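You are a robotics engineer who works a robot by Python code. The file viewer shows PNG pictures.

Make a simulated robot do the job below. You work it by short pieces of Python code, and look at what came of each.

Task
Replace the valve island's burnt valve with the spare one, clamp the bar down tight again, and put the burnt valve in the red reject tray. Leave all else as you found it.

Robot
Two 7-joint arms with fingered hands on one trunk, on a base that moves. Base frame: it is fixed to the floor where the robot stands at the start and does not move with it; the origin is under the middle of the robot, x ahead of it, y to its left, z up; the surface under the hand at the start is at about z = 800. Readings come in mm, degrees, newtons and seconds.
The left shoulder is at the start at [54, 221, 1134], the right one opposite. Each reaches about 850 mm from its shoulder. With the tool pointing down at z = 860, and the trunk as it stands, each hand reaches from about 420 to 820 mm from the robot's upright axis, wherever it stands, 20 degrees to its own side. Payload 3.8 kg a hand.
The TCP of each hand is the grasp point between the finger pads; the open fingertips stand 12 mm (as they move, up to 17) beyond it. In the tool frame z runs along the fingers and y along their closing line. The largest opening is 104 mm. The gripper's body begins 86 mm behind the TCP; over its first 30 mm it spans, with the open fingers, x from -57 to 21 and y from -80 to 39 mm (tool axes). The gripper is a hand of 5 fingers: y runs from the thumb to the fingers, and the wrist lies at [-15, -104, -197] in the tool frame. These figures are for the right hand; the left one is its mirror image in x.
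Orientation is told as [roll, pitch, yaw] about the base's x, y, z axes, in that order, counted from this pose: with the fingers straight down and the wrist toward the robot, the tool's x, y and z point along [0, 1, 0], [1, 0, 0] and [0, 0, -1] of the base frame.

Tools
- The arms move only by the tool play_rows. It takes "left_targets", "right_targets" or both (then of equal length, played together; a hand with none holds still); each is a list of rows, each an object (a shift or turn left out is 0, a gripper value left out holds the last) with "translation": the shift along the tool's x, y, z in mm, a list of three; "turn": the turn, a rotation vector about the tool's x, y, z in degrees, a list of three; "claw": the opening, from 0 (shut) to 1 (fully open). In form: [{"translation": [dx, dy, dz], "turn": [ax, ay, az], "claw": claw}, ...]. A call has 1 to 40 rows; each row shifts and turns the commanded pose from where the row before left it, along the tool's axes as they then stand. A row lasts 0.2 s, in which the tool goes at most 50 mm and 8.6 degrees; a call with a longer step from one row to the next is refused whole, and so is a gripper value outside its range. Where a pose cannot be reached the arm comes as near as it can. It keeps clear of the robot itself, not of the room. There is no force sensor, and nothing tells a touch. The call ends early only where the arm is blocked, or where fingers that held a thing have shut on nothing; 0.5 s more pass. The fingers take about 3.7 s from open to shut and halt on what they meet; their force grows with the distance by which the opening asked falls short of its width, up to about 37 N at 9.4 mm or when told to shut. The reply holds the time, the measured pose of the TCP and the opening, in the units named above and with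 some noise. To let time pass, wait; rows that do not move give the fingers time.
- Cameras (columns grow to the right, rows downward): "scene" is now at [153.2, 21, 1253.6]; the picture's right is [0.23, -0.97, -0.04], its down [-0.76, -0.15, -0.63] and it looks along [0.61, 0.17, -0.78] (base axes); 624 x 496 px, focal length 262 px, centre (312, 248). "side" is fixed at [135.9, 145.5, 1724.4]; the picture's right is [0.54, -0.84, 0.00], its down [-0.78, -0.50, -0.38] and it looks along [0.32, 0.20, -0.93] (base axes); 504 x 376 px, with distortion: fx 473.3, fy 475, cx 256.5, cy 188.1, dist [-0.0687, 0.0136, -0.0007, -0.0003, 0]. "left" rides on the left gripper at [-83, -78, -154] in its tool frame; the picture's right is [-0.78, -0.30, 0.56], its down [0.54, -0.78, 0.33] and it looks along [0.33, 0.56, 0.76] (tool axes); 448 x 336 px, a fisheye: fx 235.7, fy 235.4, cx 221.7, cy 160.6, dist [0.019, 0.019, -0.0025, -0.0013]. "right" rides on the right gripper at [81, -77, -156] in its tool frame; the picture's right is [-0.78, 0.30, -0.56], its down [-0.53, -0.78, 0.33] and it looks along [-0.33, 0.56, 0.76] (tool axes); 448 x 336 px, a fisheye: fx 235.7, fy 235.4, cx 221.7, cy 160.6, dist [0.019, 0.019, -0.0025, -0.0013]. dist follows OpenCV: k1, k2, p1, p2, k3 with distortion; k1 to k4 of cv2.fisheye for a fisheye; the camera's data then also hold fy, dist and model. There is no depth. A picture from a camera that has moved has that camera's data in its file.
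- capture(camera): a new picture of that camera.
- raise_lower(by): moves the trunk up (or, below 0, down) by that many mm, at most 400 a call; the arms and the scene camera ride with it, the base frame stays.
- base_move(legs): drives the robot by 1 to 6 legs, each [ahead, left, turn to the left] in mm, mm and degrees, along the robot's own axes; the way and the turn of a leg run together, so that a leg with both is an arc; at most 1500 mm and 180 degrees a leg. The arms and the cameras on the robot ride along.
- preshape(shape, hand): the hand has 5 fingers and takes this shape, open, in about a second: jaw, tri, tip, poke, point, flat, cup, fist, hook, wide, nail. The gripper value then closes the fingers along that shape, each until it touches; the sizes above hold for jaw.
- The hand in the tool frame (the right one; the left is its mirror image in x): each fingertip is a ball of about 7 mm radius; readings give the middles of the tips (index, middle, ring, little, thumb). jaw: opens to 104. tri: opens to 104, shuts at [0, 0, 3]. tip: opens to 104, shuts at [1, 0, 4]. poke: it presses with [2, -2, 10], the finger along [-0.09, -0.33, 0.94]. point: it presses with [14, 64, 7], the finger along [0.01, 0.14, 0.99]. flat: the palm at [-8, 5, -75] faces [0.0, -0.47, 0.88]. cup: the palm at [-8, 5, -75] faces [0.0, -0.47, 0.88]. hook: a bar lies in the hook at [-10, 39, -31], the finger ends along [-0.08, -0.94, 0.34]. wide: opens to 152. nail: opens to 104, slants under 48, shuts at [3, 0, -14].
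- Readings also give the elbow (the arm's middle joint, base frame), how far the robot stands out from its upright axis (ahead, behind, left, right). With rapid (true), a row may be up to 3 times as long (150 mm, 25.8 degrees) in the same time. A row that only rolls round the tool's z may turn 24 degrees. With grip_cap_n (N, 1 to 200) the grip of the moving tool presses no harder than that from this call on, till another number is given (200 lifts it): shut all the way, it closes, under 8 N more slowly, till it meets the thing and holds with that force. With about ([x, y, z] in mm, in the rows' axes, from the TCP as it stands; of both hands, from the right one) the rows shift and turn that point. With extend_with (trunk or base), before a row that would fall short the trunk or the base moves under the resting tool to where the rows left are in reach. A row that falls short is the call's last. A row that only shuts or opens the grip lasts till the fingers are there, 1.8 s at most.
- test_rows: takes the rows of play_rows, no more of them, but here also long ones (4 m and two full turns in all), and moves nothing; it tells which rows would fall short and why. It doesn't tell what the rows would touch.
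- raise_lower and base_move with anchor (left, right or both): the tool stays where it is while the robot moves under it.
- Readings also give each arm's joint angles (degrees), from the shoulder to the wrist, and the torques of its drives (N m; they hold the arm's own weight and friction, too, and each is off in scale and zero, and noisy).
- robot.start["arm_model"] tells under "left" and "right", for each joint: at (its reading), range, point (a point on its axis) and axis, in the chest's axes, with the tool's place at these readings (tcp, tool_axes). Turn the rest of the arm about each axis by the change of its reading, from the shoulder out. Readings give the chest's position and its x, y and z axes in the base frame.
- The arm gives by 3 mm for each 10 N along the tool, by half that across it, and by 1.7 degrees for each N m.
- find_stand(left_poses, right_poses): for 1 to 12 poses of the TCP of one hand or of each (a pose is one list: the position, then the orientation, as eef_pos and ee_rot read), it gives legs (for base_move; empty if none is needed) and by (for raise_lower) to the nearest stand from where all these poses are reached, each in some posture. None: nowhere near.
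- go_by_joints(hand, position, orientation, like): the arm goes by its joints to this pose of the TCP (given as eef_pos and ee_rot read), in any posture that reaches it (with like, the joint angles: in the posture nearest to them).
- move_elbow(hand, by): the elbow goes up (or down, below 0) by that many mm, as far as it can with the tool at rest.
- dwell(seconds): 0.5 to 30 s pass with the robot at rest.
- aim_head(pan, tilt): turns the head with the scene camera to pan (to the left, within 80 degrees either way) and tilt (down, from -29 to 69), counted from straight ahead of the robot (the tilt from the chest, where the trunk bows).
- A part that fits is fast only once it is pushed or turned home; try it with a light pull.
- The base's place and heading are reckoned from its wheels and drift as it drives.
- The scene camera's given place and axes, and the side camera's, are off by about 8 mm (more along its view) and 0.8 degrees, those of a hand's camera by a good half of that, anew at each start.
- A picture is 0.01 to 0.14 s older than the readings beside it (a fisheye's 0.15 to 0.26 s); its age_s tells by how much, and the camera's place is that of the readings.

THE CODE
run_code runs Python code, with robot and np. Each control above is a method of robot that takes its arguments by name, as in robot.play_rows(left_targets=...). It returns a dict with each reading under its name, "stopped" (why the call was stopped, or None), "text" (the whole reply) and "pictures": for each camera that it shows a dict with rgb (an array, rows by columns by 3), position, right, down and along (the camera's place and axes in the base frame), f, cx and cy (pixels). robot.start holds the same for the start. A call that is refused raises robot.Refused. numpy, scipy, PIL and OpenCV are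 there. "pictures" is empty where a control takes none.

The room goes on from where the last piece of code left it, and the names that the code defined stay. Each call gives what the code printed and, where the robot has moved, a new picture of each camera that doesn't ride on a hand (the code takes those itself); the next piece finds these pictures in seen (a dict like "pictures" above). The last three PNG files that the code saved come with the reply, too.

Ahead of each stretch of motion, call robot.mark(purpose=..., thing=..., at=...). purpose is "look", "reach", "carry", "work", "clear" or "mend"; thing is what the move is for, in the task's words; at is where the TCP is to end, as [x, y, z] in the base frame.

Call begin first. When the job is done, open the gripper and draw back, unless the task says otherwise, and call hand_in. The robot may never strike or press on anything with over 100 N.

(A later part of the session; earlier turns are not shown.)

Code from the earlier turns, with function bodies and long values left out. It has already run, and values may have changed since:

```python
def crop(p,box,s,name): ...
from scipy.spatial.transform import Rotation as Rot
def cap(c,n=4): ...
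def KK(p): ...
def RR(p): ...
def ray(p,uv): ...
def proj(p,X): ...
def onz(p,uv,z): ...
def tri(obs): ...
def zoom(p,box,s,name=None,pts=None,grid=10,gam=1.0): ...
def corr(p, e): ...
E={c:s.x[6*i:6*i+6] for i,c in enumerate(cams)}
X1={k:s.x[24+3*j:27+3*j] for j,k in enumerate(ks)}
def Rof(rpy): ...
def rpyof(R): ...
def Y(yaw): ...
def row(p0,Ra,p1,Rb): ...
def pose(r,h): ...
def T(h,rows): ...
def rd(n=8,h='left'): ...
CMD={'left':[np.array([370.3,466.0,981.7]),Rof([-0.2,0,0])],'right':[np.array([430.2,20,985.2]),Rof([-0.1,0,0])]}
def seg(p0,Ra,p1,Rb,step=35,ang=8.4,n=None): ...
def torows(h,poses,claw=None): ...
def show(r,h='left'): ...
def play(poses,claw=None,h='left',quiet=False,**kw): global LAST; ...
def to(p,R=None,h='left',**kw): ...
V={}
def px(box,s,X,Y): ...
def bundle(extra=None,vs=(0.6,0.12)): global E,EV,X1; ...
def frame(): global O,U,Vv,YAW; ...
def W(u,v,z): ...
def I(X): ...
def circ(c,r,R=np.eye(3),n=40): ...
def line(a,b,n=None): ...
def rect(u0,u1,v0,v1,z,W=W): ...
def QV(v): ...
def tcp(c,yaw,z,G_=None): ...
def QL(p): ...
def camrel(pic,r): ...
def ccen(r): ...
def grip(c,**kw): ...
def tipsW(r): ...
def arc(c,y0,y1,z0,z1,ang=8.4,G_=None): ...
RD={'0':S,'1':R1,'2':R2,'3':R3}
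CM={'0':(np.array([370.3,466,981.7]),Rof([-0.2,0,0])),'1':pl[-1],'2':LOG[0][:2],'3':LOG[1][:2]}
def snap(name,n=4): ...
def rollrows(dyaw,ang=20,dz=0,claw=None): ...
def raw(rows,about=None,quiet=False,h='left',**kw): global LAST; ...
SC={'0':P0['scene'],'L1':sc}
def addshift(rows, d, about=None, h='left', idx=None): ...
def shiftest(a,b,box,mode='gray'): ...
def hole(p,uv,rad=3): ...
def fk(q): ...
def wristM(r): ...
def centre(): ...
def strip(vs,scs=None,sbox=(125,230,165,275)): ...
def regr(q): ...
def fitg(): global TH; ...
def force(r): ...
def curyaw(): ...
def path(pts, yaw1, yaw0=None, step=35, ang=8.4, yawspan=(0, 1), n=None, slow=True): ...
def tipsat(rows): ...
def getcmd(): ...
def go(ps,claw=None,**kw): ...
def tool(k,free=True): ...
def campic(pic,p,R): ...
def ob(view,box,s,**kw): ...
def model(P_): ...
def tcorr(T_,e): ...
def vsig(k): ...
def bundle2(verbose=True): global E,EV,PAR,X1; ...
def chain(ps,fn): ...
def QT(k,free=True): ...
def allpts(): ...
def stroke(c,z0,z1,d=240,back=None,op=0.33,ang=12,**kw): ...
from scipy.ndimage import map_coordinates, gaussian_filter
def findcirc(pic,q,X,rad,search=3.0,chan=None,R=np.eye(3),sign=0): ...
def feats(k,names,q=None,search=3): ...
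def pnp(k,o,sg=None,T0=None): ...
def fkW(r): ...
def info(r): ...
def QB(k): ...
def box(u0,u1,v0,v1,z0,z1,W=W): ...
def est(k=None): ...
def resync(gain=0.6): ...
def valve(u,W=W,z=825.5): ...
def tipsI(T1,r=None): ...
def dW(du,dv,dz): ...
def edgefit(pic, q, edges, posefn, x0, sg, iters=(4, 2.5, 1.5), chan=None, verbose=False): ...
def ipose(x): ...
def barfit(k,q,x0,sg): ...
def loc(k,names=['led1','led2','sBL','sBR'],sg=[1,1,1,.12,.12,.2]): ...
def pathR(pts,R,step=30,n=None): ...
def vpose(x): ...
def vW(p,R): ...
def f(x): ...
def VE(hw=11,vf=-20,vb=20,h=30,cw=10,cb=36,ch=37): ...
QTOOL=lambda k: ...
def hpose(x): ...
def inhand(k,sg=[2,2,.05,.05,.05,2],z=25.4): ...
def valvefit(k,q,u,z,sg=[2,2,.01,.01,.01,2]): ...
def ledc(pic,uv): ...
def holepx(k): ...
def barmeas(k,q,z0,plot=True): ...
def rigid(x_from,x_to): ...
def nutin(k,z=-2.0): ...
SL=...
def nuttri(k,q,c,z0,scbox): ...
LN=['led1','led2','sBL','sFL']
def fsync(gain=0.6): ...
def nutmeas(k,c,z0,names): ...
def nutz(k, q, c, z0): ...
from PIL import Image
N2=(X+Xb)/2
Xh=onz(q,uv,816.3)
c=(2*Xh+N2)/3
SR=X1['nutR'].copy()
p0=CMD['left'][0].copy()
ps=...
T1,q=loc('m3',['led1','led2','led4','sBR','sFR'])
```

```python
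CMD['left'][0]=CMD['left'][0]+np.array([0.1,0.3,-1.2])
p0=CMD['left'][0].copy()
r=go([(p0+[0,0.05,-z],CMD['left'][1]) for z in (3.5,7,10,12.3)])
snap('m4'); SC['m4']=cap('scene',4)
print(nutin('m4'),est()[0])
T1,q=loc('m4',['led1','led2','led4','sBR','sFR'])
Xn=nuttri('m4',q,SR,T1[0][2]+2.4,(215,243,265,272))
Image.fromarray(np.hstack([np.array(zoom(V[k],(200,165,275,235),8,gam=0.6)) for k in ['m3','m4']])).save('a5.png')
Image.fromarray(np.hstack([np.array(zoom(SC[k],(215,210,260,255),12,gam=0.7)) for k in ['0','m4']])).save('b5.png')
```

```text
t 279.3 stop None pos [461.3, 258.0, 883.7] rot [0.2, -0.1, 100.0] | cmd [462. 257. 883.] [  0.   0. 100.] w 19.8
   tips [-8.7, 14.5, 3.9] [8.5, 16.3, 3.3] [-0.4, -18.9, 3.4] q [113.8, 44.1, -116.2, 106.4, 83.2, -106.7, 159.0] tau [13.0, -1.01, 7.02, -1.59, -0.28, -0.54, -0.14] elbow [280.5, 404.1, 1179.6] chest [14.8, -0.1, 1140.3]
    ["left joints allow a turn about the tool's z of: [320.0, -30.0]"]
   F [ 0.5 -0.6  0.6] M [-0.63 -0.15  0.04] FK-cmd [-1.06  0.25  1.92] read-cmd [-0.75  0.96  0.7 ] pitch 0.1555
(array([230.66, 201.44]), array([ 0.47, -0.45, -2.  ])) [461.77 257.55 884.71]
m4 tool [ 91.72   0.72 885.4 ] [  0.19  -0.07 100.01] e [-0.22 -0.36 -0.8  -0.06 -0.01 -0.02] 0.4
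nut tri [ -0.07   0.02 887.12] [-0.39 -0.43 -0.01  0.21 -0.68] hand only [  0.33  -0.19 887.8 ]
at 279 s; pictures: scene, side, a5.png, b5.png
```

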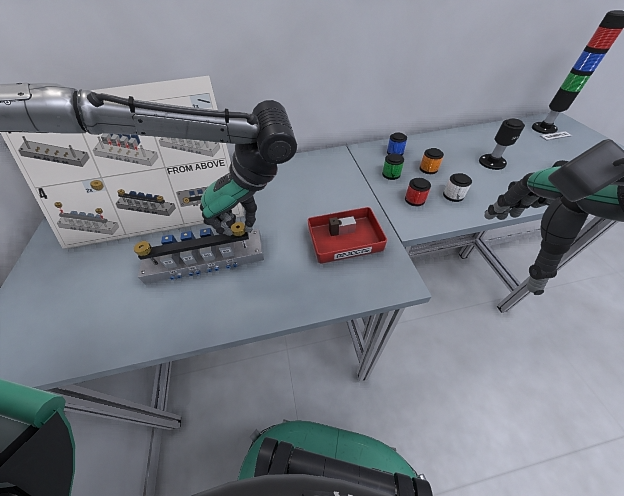

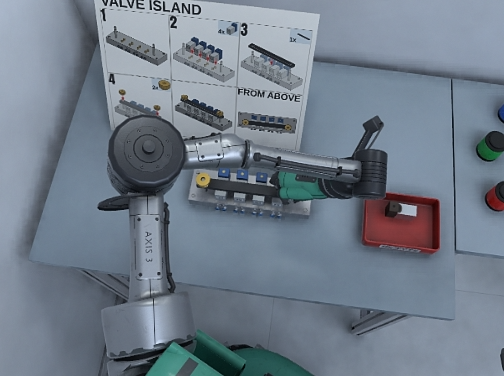

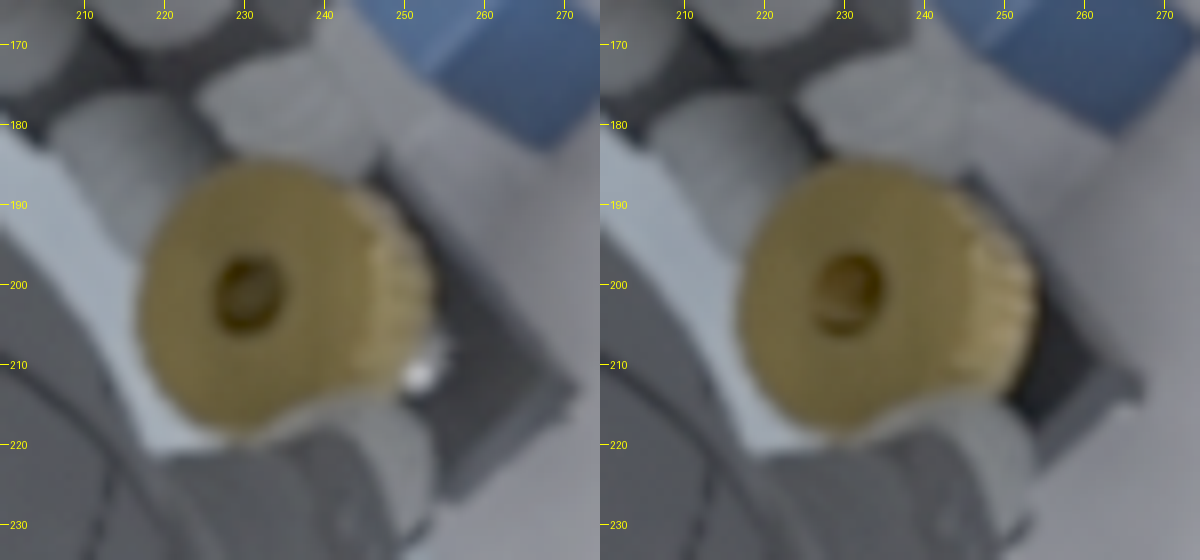

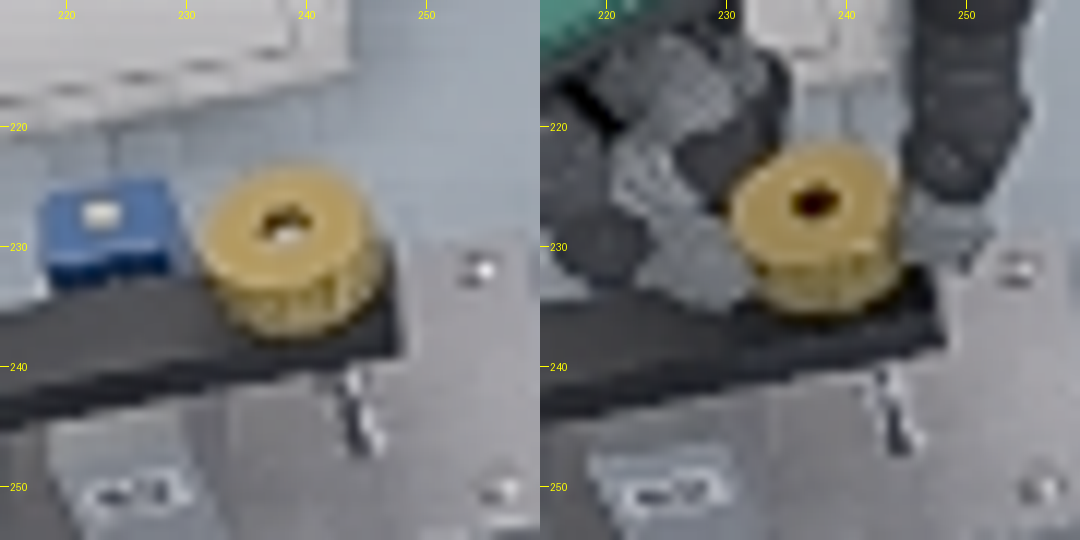

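```python
robot.mark(purpose='work',thing='right clamp nut',at=[461.5,257,882])
CMD['left'][0]=CMD['left'][0]+np.array([-0.1,0.3,1.5])
G=np.array([0.5,-0.2,0]); print(centre())
rows=[{'translation':[0,0,1.5]}]+rollrows(-300,12,dz=-1.25)
t=robot.test_rows(left_targets=rows)['text'].split('\n')[0]; print(t)
assert t.startswith('every')
r=raw(rows,about=G,grip_cap_n=12); info(r)
snap('w1'); SC['w1']=cap('scene',4)
print(nutin('w1'),est()[0])
nutmeas('w1',SR,885.2,['led4','sBR','led3'])
Image.fromarray(V['w1']['rgb']).resize((896,672)).save('a6.png')
Image.fromarray(np.hstack([np.array(zoom(SC[k],(215,210,260,255),12,gam=0.7)) for k in ['0','m4','w1']])).save('b6.png')
```

```text
[461.49 257.05 884.5 ]
every row is in reach
t 284.9 stop None pos [461.6, 257.0, 881.1] rot [0.0, 0.2, 160.3] | cmd [461.5 257.6 881.8] [  0.   0. 160.] w 20.9
   tips [-8.8, 17.0, 3.3] [8.8, 16.9, 3.8] [-0.4, -18.9, 3.4] q [110.6, 39.9, -116.0, 83.3, 114.0, -107.7, -160.0] tau [11.91, -1.97, 6.25, -1.91, 0.24, 0.45, -0.37] elbow [292.5, 389.4, 1170.2] chest [14.5, 0.6, 1139.0]
    ["left joints allow a turn about the tool's z of: [20.0, -310.0]"]
   F [ 2.1 -2.2 -5.6] M [ 0.38  0.31 -0.02] FK-cmd [-0.45  0.89 -0.24] read-cmd [ 0.12 -0.59 -0.65] pitch 0.155
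(array([229.26, 201.04]), array([ 1.48,  0.45, -2.  ])) [461.6  257.68 881.72]
w1 tool z 882.69 fit 0.39 [-0.29  0.27 -0.86 -0.02 -0.04 -3.34] nut top (885.2,)
at 285 s; pictures: scene, side, a6.png, b6.png
```

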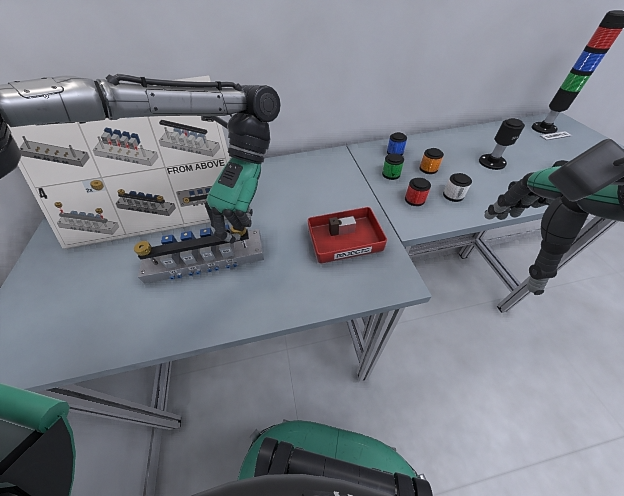

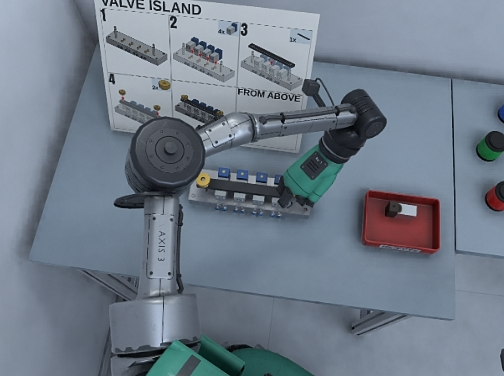

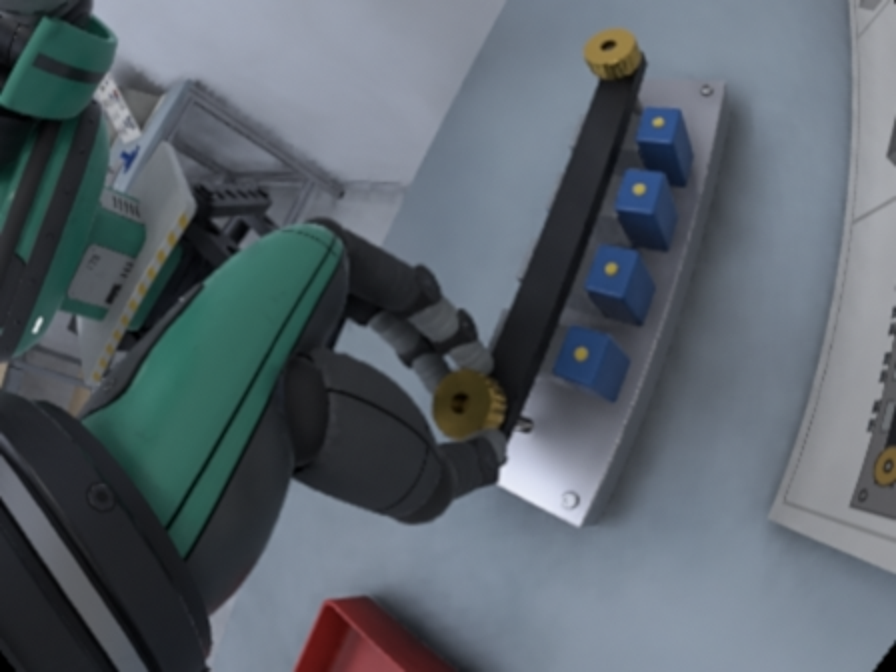

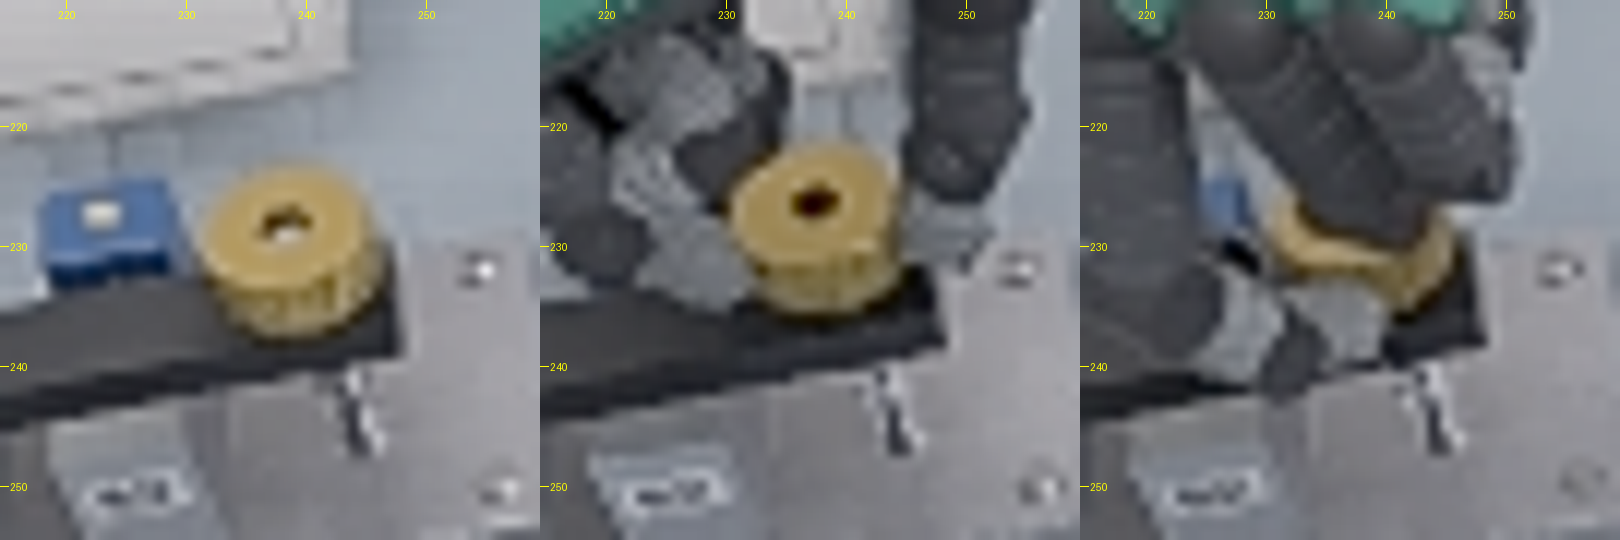

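```python
G=np.array([0.4,0.7,0]); CR=SR+[-0.1,0.1,0]
fsync()
r=stroke(CR,883.2,882.0,d=-300,ang=13.7,grip_cap_n=15)
snap('w2'); SC['w2']=cap('scene',4)
print(nutin('w2'),est()[0])
RN=['led1','led2','led4','sBR','sBL']
nutmeas('w1',SR,885.2,RN); nutmeas('w2',SR,884,RN)
Image.fromarray(np.hstack([np.array(zoom(V[k],(205,170,275,235),8,gam=0.6)) for k in ['w1','w2']])).save('a7.png')
for k in ['15','16','17','18','r1','r2','r3','r4','r5','r6']: print(k,CM[k][0],rpyof(CM[k][1]),RD[k]['left_grip_width'])
```

```text
fsync [ 0.55 -0.35 -1.99]
t 295.2 stop None pos [460.5, 255.9, 879.0] rot [0.3, 0.1, 160.0] | cmd [462.1 257.2 882. ] [  0.   0. 160.] w 21.9
   tips [-8.6, 16.4, 3.3] [8.5, 16.3, 2.3] [-0.8, -18.1, 3.0] q [111.3, 39.4, -117.5, 83.3, 114.8, -106.9, -160.6] tau [13.47, -0.25, 5.61, -2.64, -0.07, -1.19, -0.14] elbow [294.6, 385.2, 1174.0] chest [15.4, -1.7, 1140.1]
    ["left joints allow a turn about the tool's z of: [20.0, -310.0]"]
   F [-0.9  2.8 -0.1] M [-1.08 -0.46  0.27] FK-cmd [-0.85 -1.9  -1.38] read-cmd [-1.58 -1.33 -3.  ] pitch 0.1547
(array([230.26, 199.44]), array([ 0.21,  1.19, -2.  ])) [461.38 255.35 880.09]
w1 tool z 882.41 fit 1.33 [ 0.12  0.   -0.58 -0.11 -0.16 -3.67] nut top (885.2,)
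w2 tool z 881.62 fit 3.67 [-1.03  4.53 -1.81 -0.17 -0.93 -0.71] nut top (886.8,)
15 [327.32 485.86 816.  ] [ 0.  0. 10.] 20.7
16 [327.32 485.86 816.  ] [ 0.  0. 10.] 37.9
17 [461.82 256.5  879.  ] [  0.   0. 160.] 40.9
18 [461.21 255.98 880.3 ] [  0.   0. 100.] 19.1
r1 [460.84 255.81 881.5 ] [  0.   0. 100.] 17.5
r2 [460.84 255.81 882.75] [  0.   0. 100.] 19.8
r3 [460.84 255.81 884.  ] [  0.   0. 100.] 21.3
r4 [460.84 255.81 887.  ] [  0.   0. 100.] 19.1
r5 [460.11 257.   884.  ] [  0.    0.  -29.7] 36.6
r6 [460.19 256.08 887.5 ] [ 0.   0.  40.3] 19.6
at 295 s; pictures: scene, side, a7.png
```

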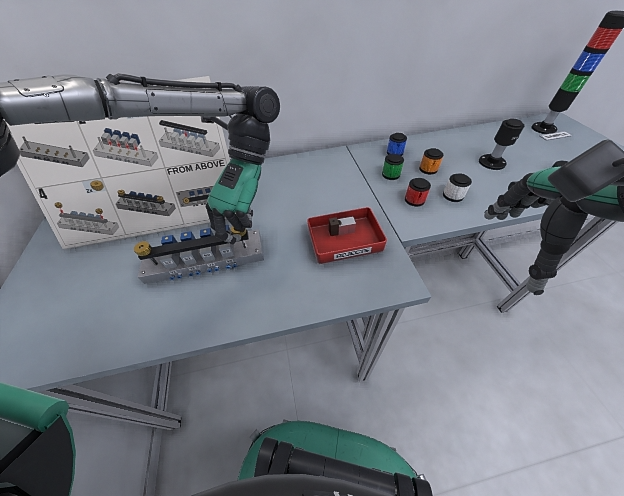

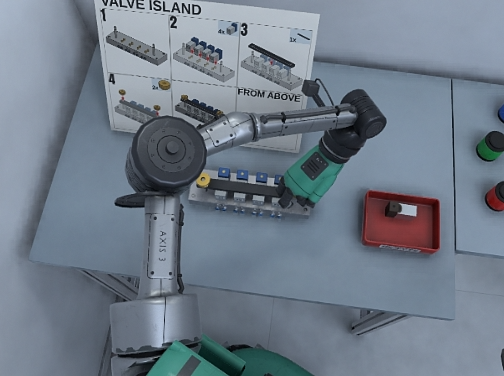

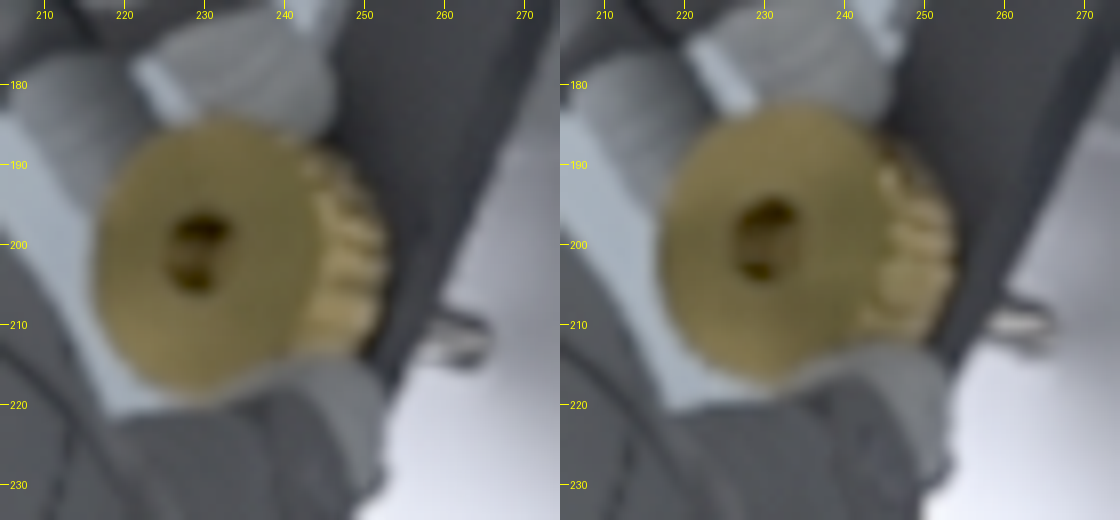

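```python
snap('w2b')
for k,z0 in [('17',880.7),('w1',885.2),('w2',884),('w2b',884)]:
    nutmeas(k,SR,z0,['led1','led2','led4','sBR'])
Image.fromarray(np.hstack([np.array(zoom(V[k],(205,160,305,260),5,gam=0.6)) for k in ['17','w1','w2b']])).save('a8.png')
```

```text
17 tool z 879.92 fit 0.39 [ 0.46  0.13 -0.68 -0.06 -0.04  0.23] nut top (880.2,)
w1 tool z 882.22 fit 0.22 [ 0.09  0.12 -0.39 -0.04 -0.05 -3.73] nut top (885.05,)
w2 tool z 879.93 fit 3.23 [-0.81  4.74 -0.11 -0.08 -0.1  -1.57] nut top (885.5,)
w2b tool z 879.96 fit 3.22 [-0.82  4.73 -0.14 -0.08 -0.1  -1.57] nut top (885.4,)
at 295 s; pictures: a8.png
```

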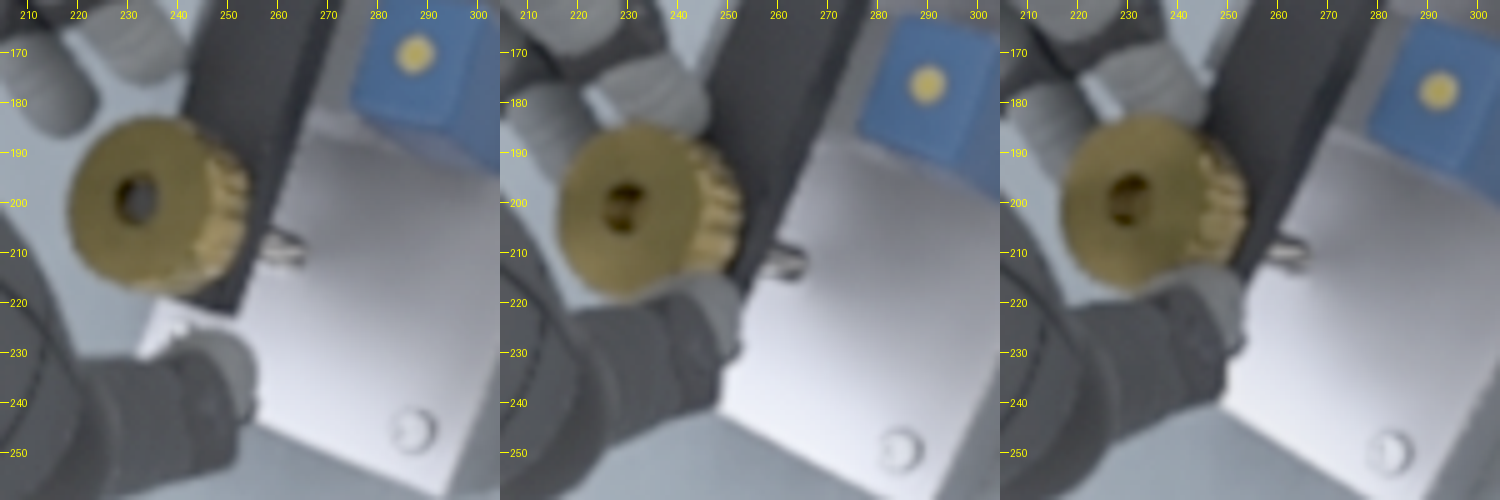

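```python
def nutm2(k,c,z0,names,verbose=True):
    T0=tool(k,False); x=V[k]['rgb'].astype(float); y=gaussian_filter(x[...,0]-x[...,2],1.5); best=None
    leds=[n for n in names if n[:3]=='led']
    for dy in np.arange(-12,12.1,0.5):
        Tt=(T0[0],Rot.from_euler('z',dy,degrees=True).as_matrix()@T0[1]); q=corr(campic(V[k],*Tt),E['left'])
        uv=proj(q,[X1[n] for n in leds]); s=map_coordinates(y,uv.T[::-1],order=1).sum()
        if best is None or s>best[0]: best=(s,dy,Tt,q)
    _,dy,Tt,q=best
    T1,q,e,m=pnp(k,feats(k,leds,q=q,search=3),[1,1,1,.12,.12,3],T0=Tt)
    T1,q,e,m=pnp(k,feats(k,names,q=q,search=2),[1,1,1,.12,.12,3],T0=Tt)
    nz=nutz(k,q,c,z0); print(k,'lag',dy,'tool',(T1[0]-np.r_[c[:2],0]).round(2),'fit',round(m,2),'nut top',nz); return nz[0],T1,q
RN=['led1','led2','led4','sBR']
for k,z0 in [('17',880.7),('w1',885.2),('w2',884),('w2b',884)]: nutm2(k,SR,z0,RN)
print(LN)
for k in ['t1','t2','t3','t4','t5']: nutm2(k,SL,883,LN)
```

```text
17 lag 0.0 tool [  0.42  -0.87 879.92] fit 0.39 nut top (880.2,)
w1 lag 4.0 tool [ -0.24   0.37 882.16] fit 0.18 nut top (885.1,)
w2 lag 8.0 tool [ -0.1   -1.04 880.56] fit 0.29 nut top (884.05,)
w2b lag 8.0 tool [ -0.54  -0.63 879.39] fit 0.88 nut top (882.85,)
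['led1', 'led2', 'sBL', 'sFL']
t1 lag 2.0 tool [  0.91  -0.17 882.06] fit 0.29 nut top (885.15,)
t2 lag 7.0 tool [  0.51   1.09 881.76] fit 0.3 nut top (884.0,)
t3 lag 2.5 tool [  0.03   0.71 881.11] fit 0.46 nut top (882.6,)
t4 lag 7.5 tool [  0.47   0.43 879.4 ] fit 0.2 nut top (882.6,)
t5 lag 1.5 tool [  0.21   0.75 877.77] fit 0.48 nut top (880.6,)
at 295 s; pictures: none, as the robot has not moved
```

```python
RD['w2']=RD.pop('w2')
G=np.array([0.3,1.0,0]); fsync()
r=stroke(CR,882.2,881.0,d=-300,ang=13.7,grip_cap_n=15)
snap('w3'); z3=nutm2('w3',SR,882.8,RN)[0]
assert abs(z3-882.8)<1.2 and np.linalg.norm(force(r))<12
fsync()
r=stroke(CR,881.0,879.8,d=-300,ang=13.7,grip_cap_n=15)
snap('w4'); SC['w4']=cap('scene',4); z4=nutm2('w4',SR,881.6,RN)[0]
Image.fromarray(np.hstack([np.array(zoom(V[k],(210,175,270,230),7,gam=0.6)) for k in ['w2','w3','w4','17']])).save('a9.png')
```

```text
fsync [-0.88 -1.33 -1.96]
t 305.6 stop None pos [461.9, 256.4, 881.1] rot [0.3, -0.3, 159.8] | cmd [462.3 257.  881. ] [  0.   0. 160.] w 21.4
   tips [-7.6, 18.0, 3.1] [9.8, 16.0, 2.7] [0.6, -17.7, 3.0] q [109.8, 39.6, -115.4, 83.0, 113.6, -108.2, -160.4] tau [13.62, 0.03, 6.07, -1.81, 0.42, -0.89, -0.2] elbow [293.8, 386.3, 1167.9] chest [16.6, 0.0, 1140.8]
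    ["left joints allow a turn about the tool's z of: [20.0, -310.0]"]
   F [-1.5  0.6 -0.3] M [-0.96  0.03 -0.02] FK-cmd [-0.12 -0.56 -0.25] read-cmd [-0.43 -0.63  0.1 ] pitch 0.1557
w3 lag 2.0 tool [  0.61  -1.32 879.66] fit 0.38 nut top (882.5,)
fsync [-0.15 -0.47 -0.45]
t 315.9 stop None pos [461.3, 256.3, 877.9] rot [0.6, -0.3, 159.7] | cmd [462.3 257.  879.8] [  0.   0. 160.] w 21.4
   tips [-9.1, 17.9, 3.1] [8.3, 17.0, 4.6] [0.6, -17.7, 3.0] q [110.0, 39.4, -116.2, 82.8, 114.0, -107.6, -160.8] tau [13.19, -1.17, 6.38, -0.55, 1.0, -0.88, -0.3] elbow [295.4, 386.3, 1170.6] chest [16.8, 0.5, 1141.3]
    ["left joints allow a turn about the tool's z of: [20.0, -310.0]"]
   F [-3.4 -1.9 -0.3] M [-1.14  0.53 -0.28] FK-cmd [ 0.12 -0.03 -1.14] read-cmd [-1.03 -0.73 -1.9 ] pitch 0.1554
w4 lag 4.0 tool [  0.73  -0.36 877.66] fit 0.41 nut top (881.75,)
at 316 s; pictures: scene, side, a9.png
```

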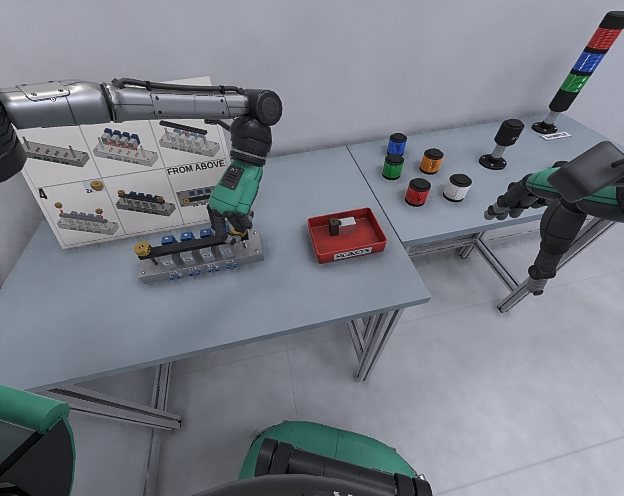

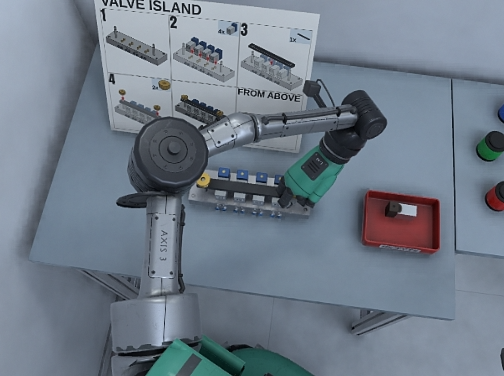

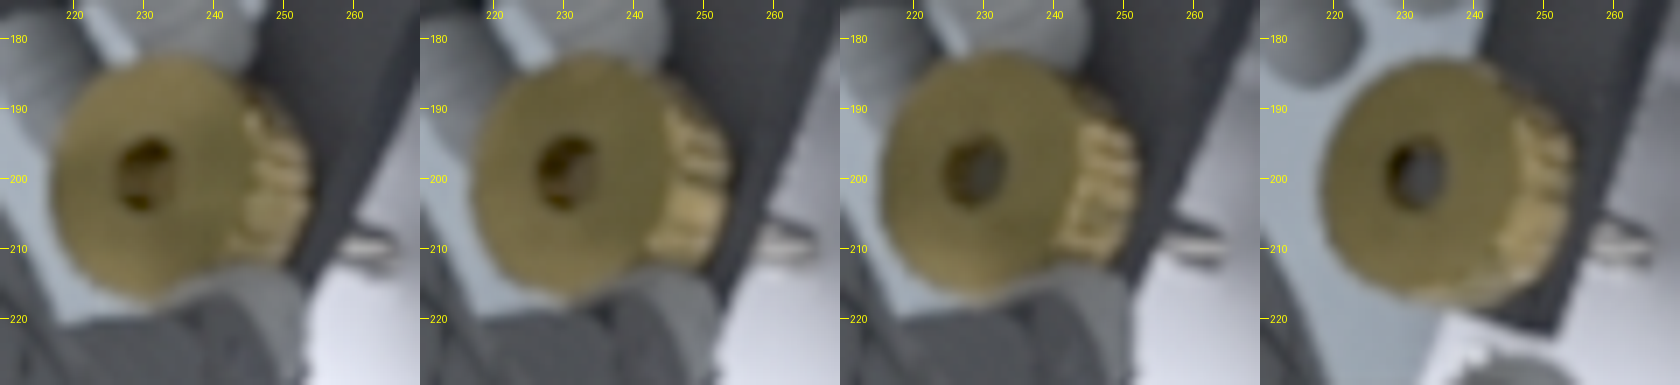

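```python
fsync()
r=stroke(CR,879.6,878.7,d=-220,back=300,ang=11,grip_cap_n=30)
snap('w5'); SC['w5']=cap('scene',4); z5=nutm2('w5',SR,880.7,RN)[0]
Image.fromarray(np.hstack([np.array(zoom(V[k],(210,175,270,230),8,gam=0.6)) for k in ['w4','w5','17']])).save('a10.png')
```

```text
fsync [-0.88 -0.99 -1.82]
t 325.7 stop None pos [461.9, 257.5, 877.8] rot [0.4, -0.1, -119.8] | cmd [461.5 258.1 878.7] [   0.    0. -120.] w 14.2
   tips [-12.8, 14.0, 4.2] [8.6, 15.2, 3.9] [-0.6, -17.5, 1.5] q [109.0, 59.2, -113.2, 87.5, 133.7, -80.3, -101.6] tau [11.68, -1.95, 8.03, -0.09, 1.64, -0.71, -0.09] elbow [227.9, 458.3, 1152.5] chest [15.7, 0.3, 1139.7]
    ["left joints allow a turn about the tool's z of: [100.0, -230.0]"]
   F [-3.4 -2.2  2.1] M [-1.67 -0.37  0.14] FK-cmd [-0.17 -0.19 -1.24] read-cmd [ 0.37 -0.61 -0.9 ] pitch 0.1563
w5 lag 6.5 tool [  0.41   0.03 877.32] fit 1.21 nut top (881.15,)
at 326 s; pictures: scene, side, a10.png
```

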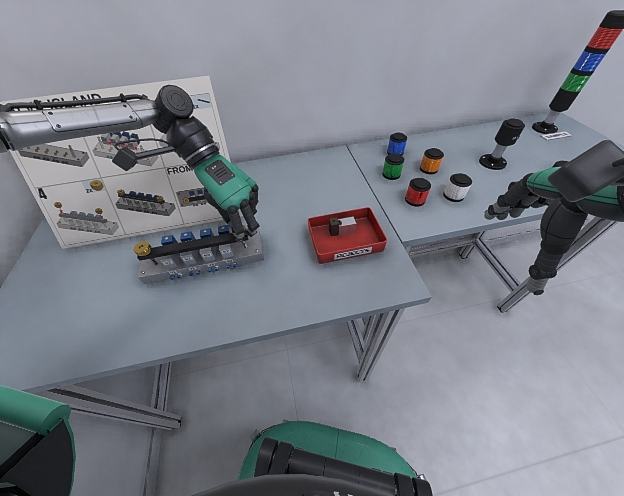

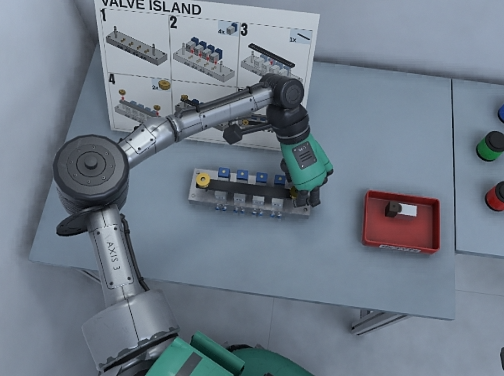

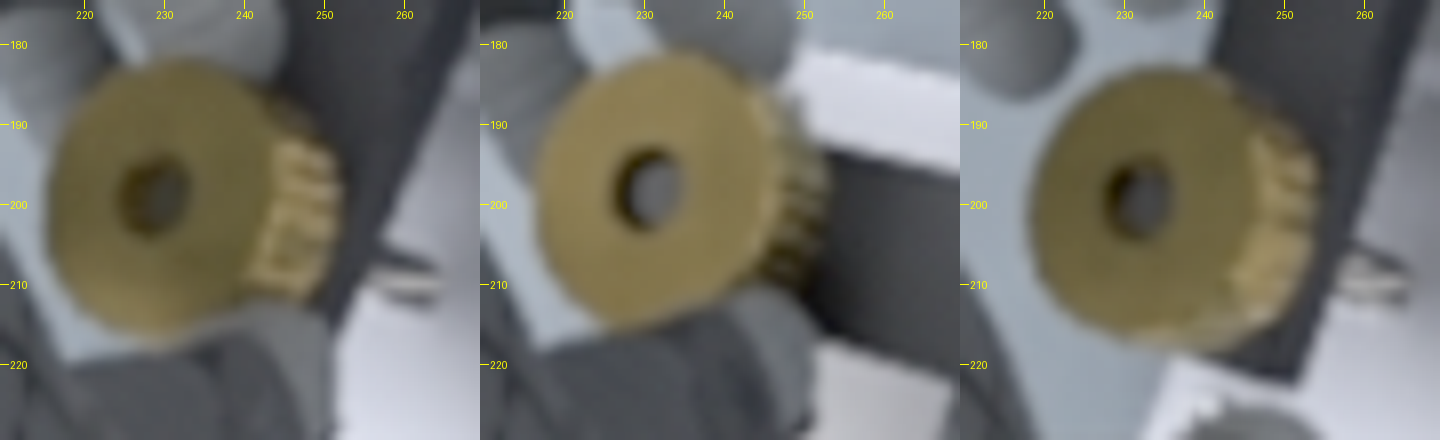

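```python
def tz(r):
    m=wristM(r)[0]; return round((-15*(m[0]+0.7)+104*m[1]+197*m[2])/197,3)
def turn(d,name,ang=6,**kw):
    r=raw(rollrows(d,ang,dz=d/360*1.5*kw.pop('feed',1))+[{'turn':[0,0,0]}],about=G,**kw); info(r); print('   Tz',tz(r))
    snap(name,6); SC[name]=cap('scene',4); return r
for k in ['18','r1','r2','r3','r4','w3','w4','w5']: print(k,RD[k]['left_grip_width'],[RD[k]['left_fingertips'][i] for i in (0,1,4)],tz(RD[k]))
r=turn(-22,'w6'); r=turn(-22,'w7')
Image.fromarray(np.hstack([np.array(zoom(V[k],(205,170,265,230),9,gam=0.6)) for k in ['w5','w6','w7']])).save('a11.png')
print(shiftest(SC['0'],SC['w7'],(135,260,170,285)),shiftest(SC['0'],SC['w7'],(215,252,265,272)),shiftest(SC['0'],SC['w7'],(305,225,390,265)))
```

```text
18 19.1 [[-7.6, 16.9, 2.5], [8.5, 16.0, 4.3], [0.4, -17.1, 2.2]] -0.019
r1 17.5 [[-7.8, 15.9, 4.8], [9.0, 16.9, 4.0], [2.5, -19.6, 3.2]] -0.034
r2 19.8 [[-8.8, 16.0, 4.5], [8.9, 16.8, 3.0], [1.9, -17.6, 2.4]] 0.036
r3 21.3 [[-8.4, 16.2, 4.1], [8.9, 17.4, 3.5], [0.6, -18.4, 3.4]] 0.03
r4 19.1 [[-8.4, 16.2, 4.1], [8.8, 16.8, 2.8], [0.6, -18.4, 3.4]] 0.035
w3 21.4 [[-7.6, 18.0, 3.1], [9.8, 16.0, 2.7], [0.6, -17.7, 3.0]] 0.013
w4 21.4 [[-9.1, 17.9, 3.1], [8.3, 17.0, 4.6], [0.6, -17.7, 3.0]] 0.038
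w5 14.2 [[-12.8, 14.0, 4.2], [8.6, 15.2, 3.9], [-0.6, -17.5, 1.5]] 0.02
t 327.2 stop None pos [460.8, 257.0, 878.2] rot [0.0, 0.1, -142.3] | cmd [461.9 257.9 878.6] [   0.    0. -142.] w 15.1
   tips [-8.5, 15.6, 4.0] [8.6, 15.2, 3.9] [0.5, -16.7, 3.2] q [108.4, 51.2, -113.4, 81.4, 131.7, -92.1, -118.3] tau [14.55, -1.01, 7.52, -1.89, 0.75, -0.79, -0.08] elbow [260.2, 428.9, 1156.3] chest [15.4, 0.2, 1138.7]
    ["left joints allow a turn about the tool's z of: [70.0, -260.0]"]
   F [-0.6  1.4  3.2] M [-0.97 -0.37  0.13] FK-cmd [-1.08 -0.92 -1.28] read-cmd [-1.09 -0.94 -0.41] pitch 0.1565
   Tz -0.046
t 328.5 stop None pos [462.1, 254.8, 877.0] rot [0.3, -0.2, -163.9] | cmd [462.2 257.7 878.5] [   0.    0. -164.] w 14.1
   tips [-12.8, 15.1, 4.0] [7.8, 15.0, 3.1] [0.4, -18.5, 3.0] q [107.6, 45.1, -113.2, 78.6, 126.5, -100.6, -134.3] tau [14.16, 0.73, 6.0, -2.74, -0.1, -1.78, -0.01] elbow [281.0, 407.9, 1155.8] chest [15.2, -0.4, 1140.3]
    ["left joints allow a turn about the tool's z of: [50.0, -280.0]"]
   F [-2.2  5.5  2.8] M [-1.14 -1.21  0.68] FK-cmd [-0.56 -2.85 -0.48] read-cmd [-0.07 -2.86 -1.52] pitch 0.1554
   Tz 0.069
[-0.09  0.39] [-0.13  0.32] [-0.09  0.29]
at 329 s; pictures: scene, side, a11.png
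```

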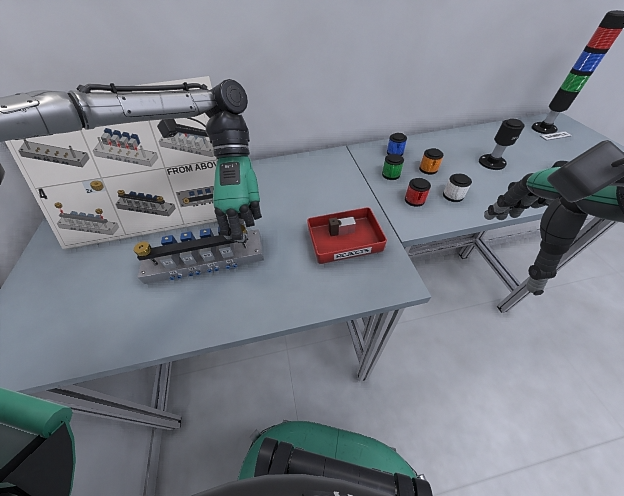

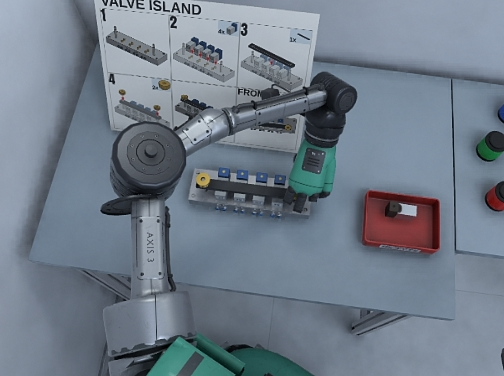

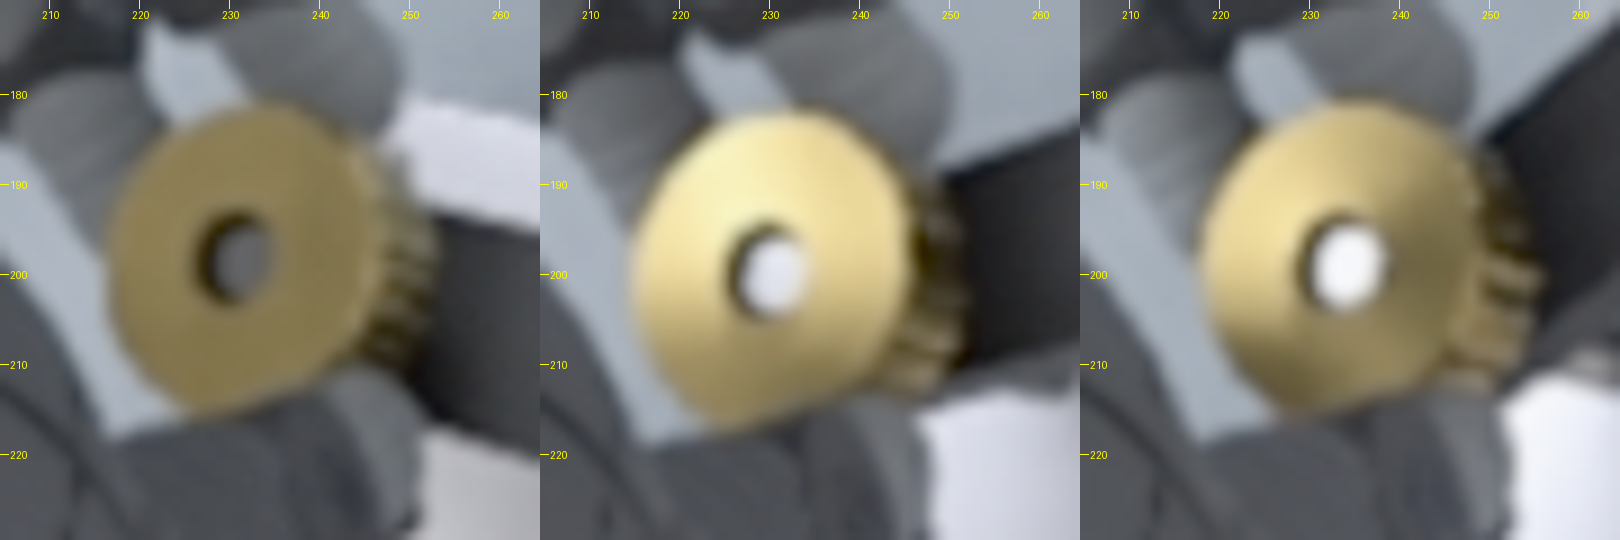

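```python
def rimfit(k,q,z=880.5):
    # the nut's centre in the camera's own frame, from the far rim
    x=V[k]['rgb'].astype(float); y=gaussian_filter((x[...,0]-x[...,2])/(x.sum(2)+30),0.5); gy,gx=np.gradient(y)
    c0=onz(q,findcirc(V[k],q,tool(k,False)[0]*[1,1,0]+[0,0,z],13,6,chan=[1,0,-1],sign=-1)[0],z)
    a0=np.arctan2(*(c0[:2]-q['position'][:2])[::-1]); a=a0+np.radians(np.linspace(-85,85,51)); best=None
    for dx in np.arange(-3,3.01,.1):
        for dy in np.arange(-3,3.01,.1):
            C=c0+[dx,dy,0]; e=proj(q,C+13.0*np.c_[np.cos(a),np.sin(a),0*a]); n=e-proj(q,C); n/=np.linalg.norm(n,axis=1)[:,None]
            g=-(map_coordinates(gx,e.T[::-1],order=1)*n[:,0]+map_coordinates(gy,e.T[::-1],order=1)*n[:,1]).mean()
            if best is None or g>best[0]: best=(g,C)
    return best[1],np.degrees(a0)+180
def unwrap(k,q,C,azs,rad=13):
    zs=np.linspace(1,-17,55); A,Z=np.meshgrid(np.radians(azs),zs)
    P=np.stack([C[0]+rad*np.cos(A),C[1]+rad*np.sin(A),C[2]+Z],-1).reshape(-1,3); uv=proj(q,P)
    return np.stack([map_coordinates(V[k]['rgb'][...,i].astype(float),uv.T[::-1],order=3).reshape(A.shape) for i in range(3)],-1)
ims=[];UW={}
azs=np.arange(-60,200,0.5)
for k in ['w5','w6','w7','w4','17']:
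    z,T1,q=nutm2(k,SR,880.6,RN); C,a=rimfit(k,q); print(k,C-SR,a%360,rpyof(T1[1]))
    u=unwrap(k,q,C,azs); UW[k]=u; ims.append(np.clip(255*(np.clip(u,0,255)/160)**0.6,0,255))
Image.fromarray(np.vstack(ims).astype(np.uint8)).resize((len(azs)*3,55*5*3),Image.BICUBIC).save('a12.png')
Image.fromarray(np.hstack([np.array(zoom(V[k],(205,170,265,230),7,gam=0.6)) for k in ['18','r1','r2','4']])).save('b12.png')
```

```text
w5 lag 6.5 tool [  0.41   0.03 877.32] fit 1.21 nut top (881.15,)
w5 [-1.34 -1.22 -0.15] 110.78712557075163 [   0.34   -0.17 -113.37]
w6 lag -0.5 tool [  0.34   0.36 877.59] fit 0.42 nut top (883.85,)
w6 [-1.47 -2.68 -0.15] 82.18891728991362 [   0.03    0.01 -142.39]
w7 lag 0.5 tool [  1.02  -2.81 878.12] fit 0.39 nut top (884.0,)
w7 [-2.12 -1.79 -0.15] 59.92862921054309 [   0.2    -0.2  -163.65]
w4 lag 4.0 tool [  0.73  -0.36 877.66] fit 0.41 nut top (881.75,)
w4 [-1.24 -0.25 -0.15] 28.992709980219246 [  0.56  -0.39 164.22]
17 lag 0.0 tool [  0.42  -0.87 879.92] fit 0.39 nut top (880.2,)
17 [ 0.18  0.27 -0.15] 24.00415044693233 [  0.05  -0.16 159.64]
at 329 s; pictures: a12.png, b12.png
```

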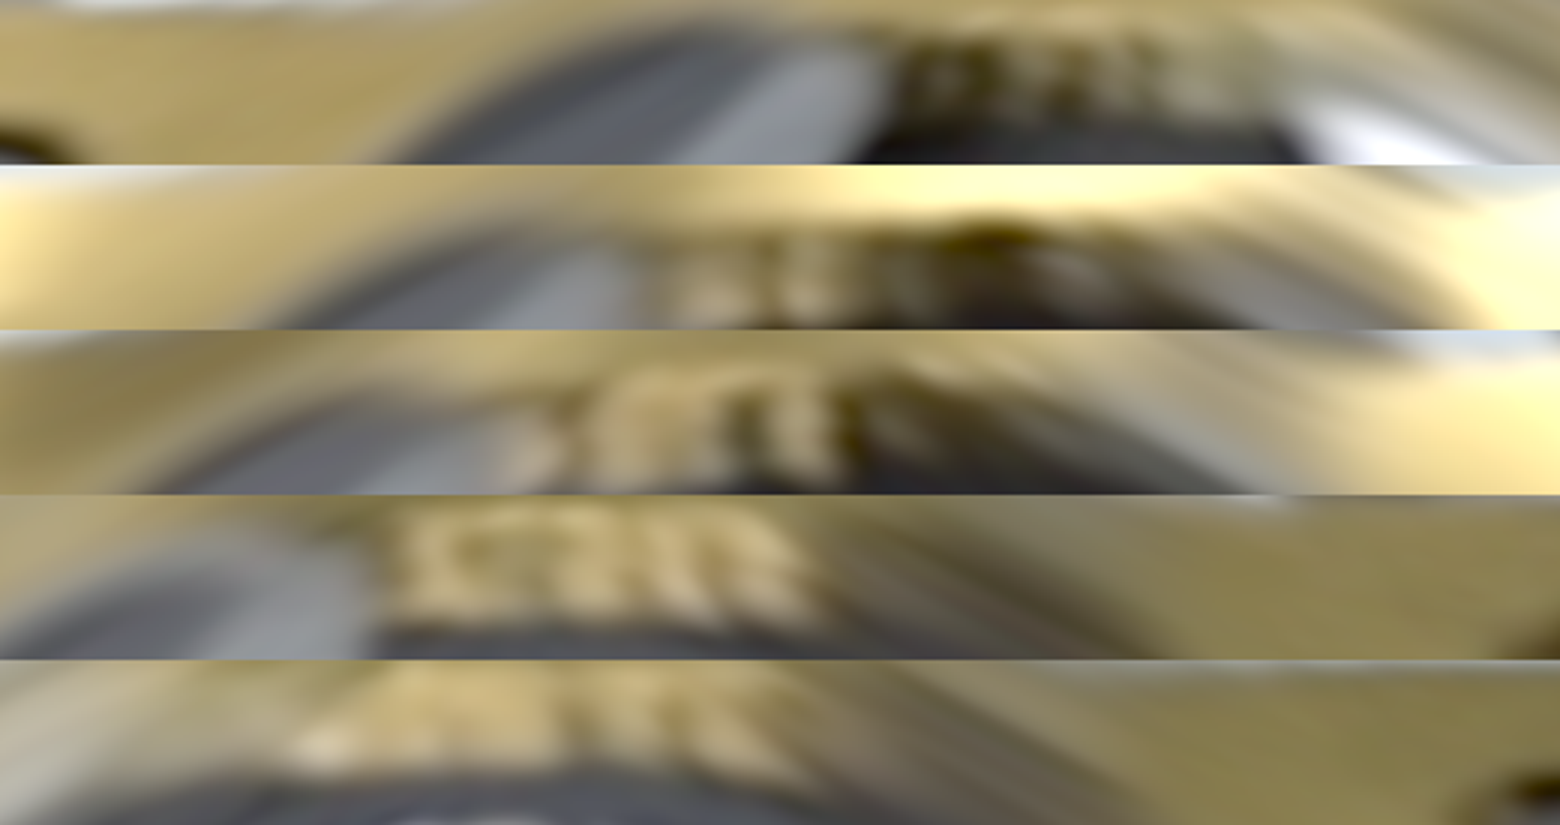

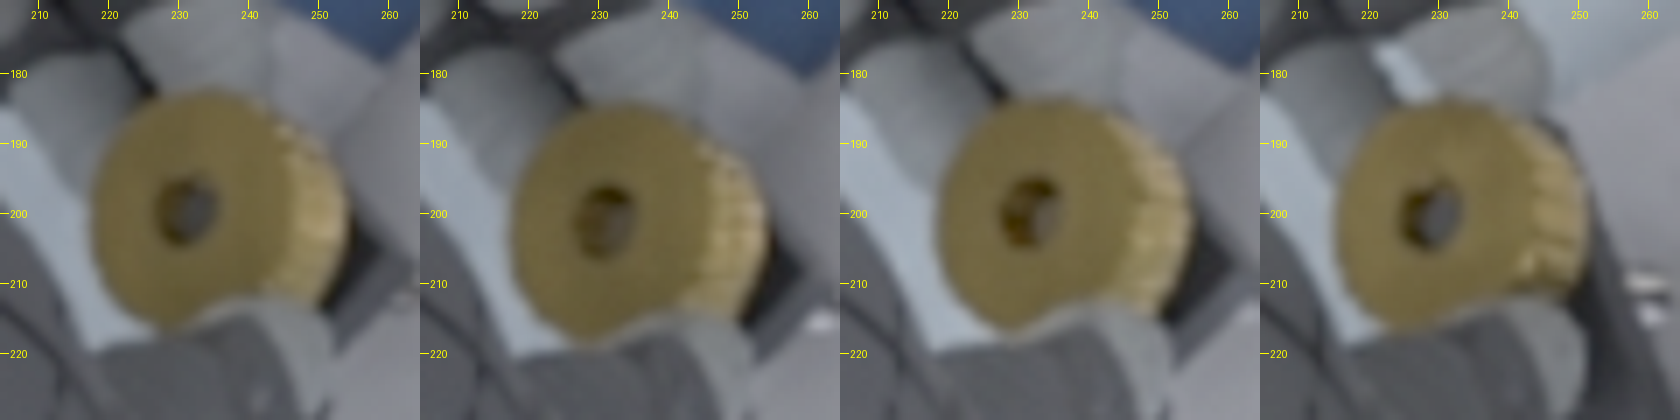

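```python
r=turn(-28.5,'w8',ang=5,feed=0,grip_cap_n=200); r=turn(-7.5,'w9',ang=3.75,feed=0)
Image.fromarray(np.hstack([np.array(zoom(V[k],(205,170,270,230),8,gam=0.6)) for k in ['w8','w9','17']])).save('b13.png')
ims=[];azs=np.arange(-40,100,0.5)
for k in ['w7','w8','w9','17']:
    z,T1,q=nutm2(k,SR,880.6,RN); C,a=rimfit(k,q); print(k,C-SR,a%360,rpyof(T1[1]))
    u=unwrap(k,q,C,azs); UW[k]=u; ims.append(np.clip(255*(np.clip(u,0,255)/160)**0.6,0,255))
Image.fromarray(np.vstack(ims).astype(np.uint8)).resize((len(azs)*5,55*4*3),Image.BICUBIC).save('a13.png')
print(shiftest(SC['0'],SC['w9'],(135,260,170,285)),shiftest(SC['0'],SC['w9'],(215,252,265,272)),shiftest(SC['0'],SC['w9'],(305,225,390,265)))
```

```text
t 330.1 stop None pos [461.4, 252.9, 879.0] rot [0.2, -0.1, 167.6] | cmd [462.3 257.2 878.5] [  0.    0.  167.5] w 13.9
   tips [-9.9, 17.5, 4.0] [10.7, 12.2, 3.0] [-5.0, -18.3, 2.8] q [109.0, 40.5, -114.4, 81.8, 116.5, -107.1, -154.3] tau [14.99, 1.16, 5.74, -3.51, -0.93, -1.5, -0.09] elbow [289.4, 389.9, 1161.5] chest [16.9, -0.6, 1139.2]
    ["left joints allow a turn about the tool's z of: [20.0, -310.0]"]
   F [1.4 6.4 1.8] M [-0.91 -1.32  0.86] FK-cmd [-0.61 -3.55 -0.19] read-cmd [-0.93 -4.27  0.48] pitch 0.1565
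   Tz 0.176
t 331.2 stop None pos [461.2, 256.4, 877.0] rot [0.2, -0.2, 159.9] | cmd [462.3 257.  878.5] [  0.   0. 160.] w 14.3
   tips [-7.6, 15.8, 4.1] [3.5, 17.3, 4.0] [1.2, -17.9, 2.0] q [109.0, 39.9, -114.3, 83.1, 113.0, -108.6, -159.9] tau [15.7, -0.37, 7.28, -2.09, -0.04, -0.51, -0.21] elbow [294.8, 386.8, 1163.1] chest [16.6, -0.3, 1139.2]
    ["left joints allow a turn about the tool's z of: [20.0, -310.0]"]
   F [2.3 0.2 1.8] M [-0.43 -0.23  0.19] FK-cmd [-0.82 -1.   -0.37] read-cmd [-1.13 -0.63 -1.52] pitch 0.1562
   Tz 0.045
w7 lag 0.5 tool [  1.02  -2.81 878.12] fit 0.39 nut top (884.0,)
w7 [-2.12 -1.79 -0.15] 59.92862921054309 [   0.2    -0.2  -163.65]
w8 lag 1.5 tool [ -0.51  -3.56 878.68] fit 0.32 nut top (881.4,)
w8 [-0.85 -0.26 -0.15] 32.18314869038852 [  0.14  -0.14 169.16]
w9 lag 0.0 tool [ -0.36  -1.36 877.85] fit 0.32 nut top (880.7,)
w9 [-0.19  0.09 -0.15] 23.860185857771683 [  0.14  -0.31 159.79]
17 lag 0.0 tool [  0.42  -0.87 879.92] fit 0.39 nut top (880.2,)
17 [ 0.18  0.27 -0.15] 24.00415044693233 [  0.05  -0.16 159.64]
[-0.32 -0.29] [-0.25 -0.54] [ 0.09 -0.37]
at 331 s; pictures: scene, side, b13.png, a13.png
```

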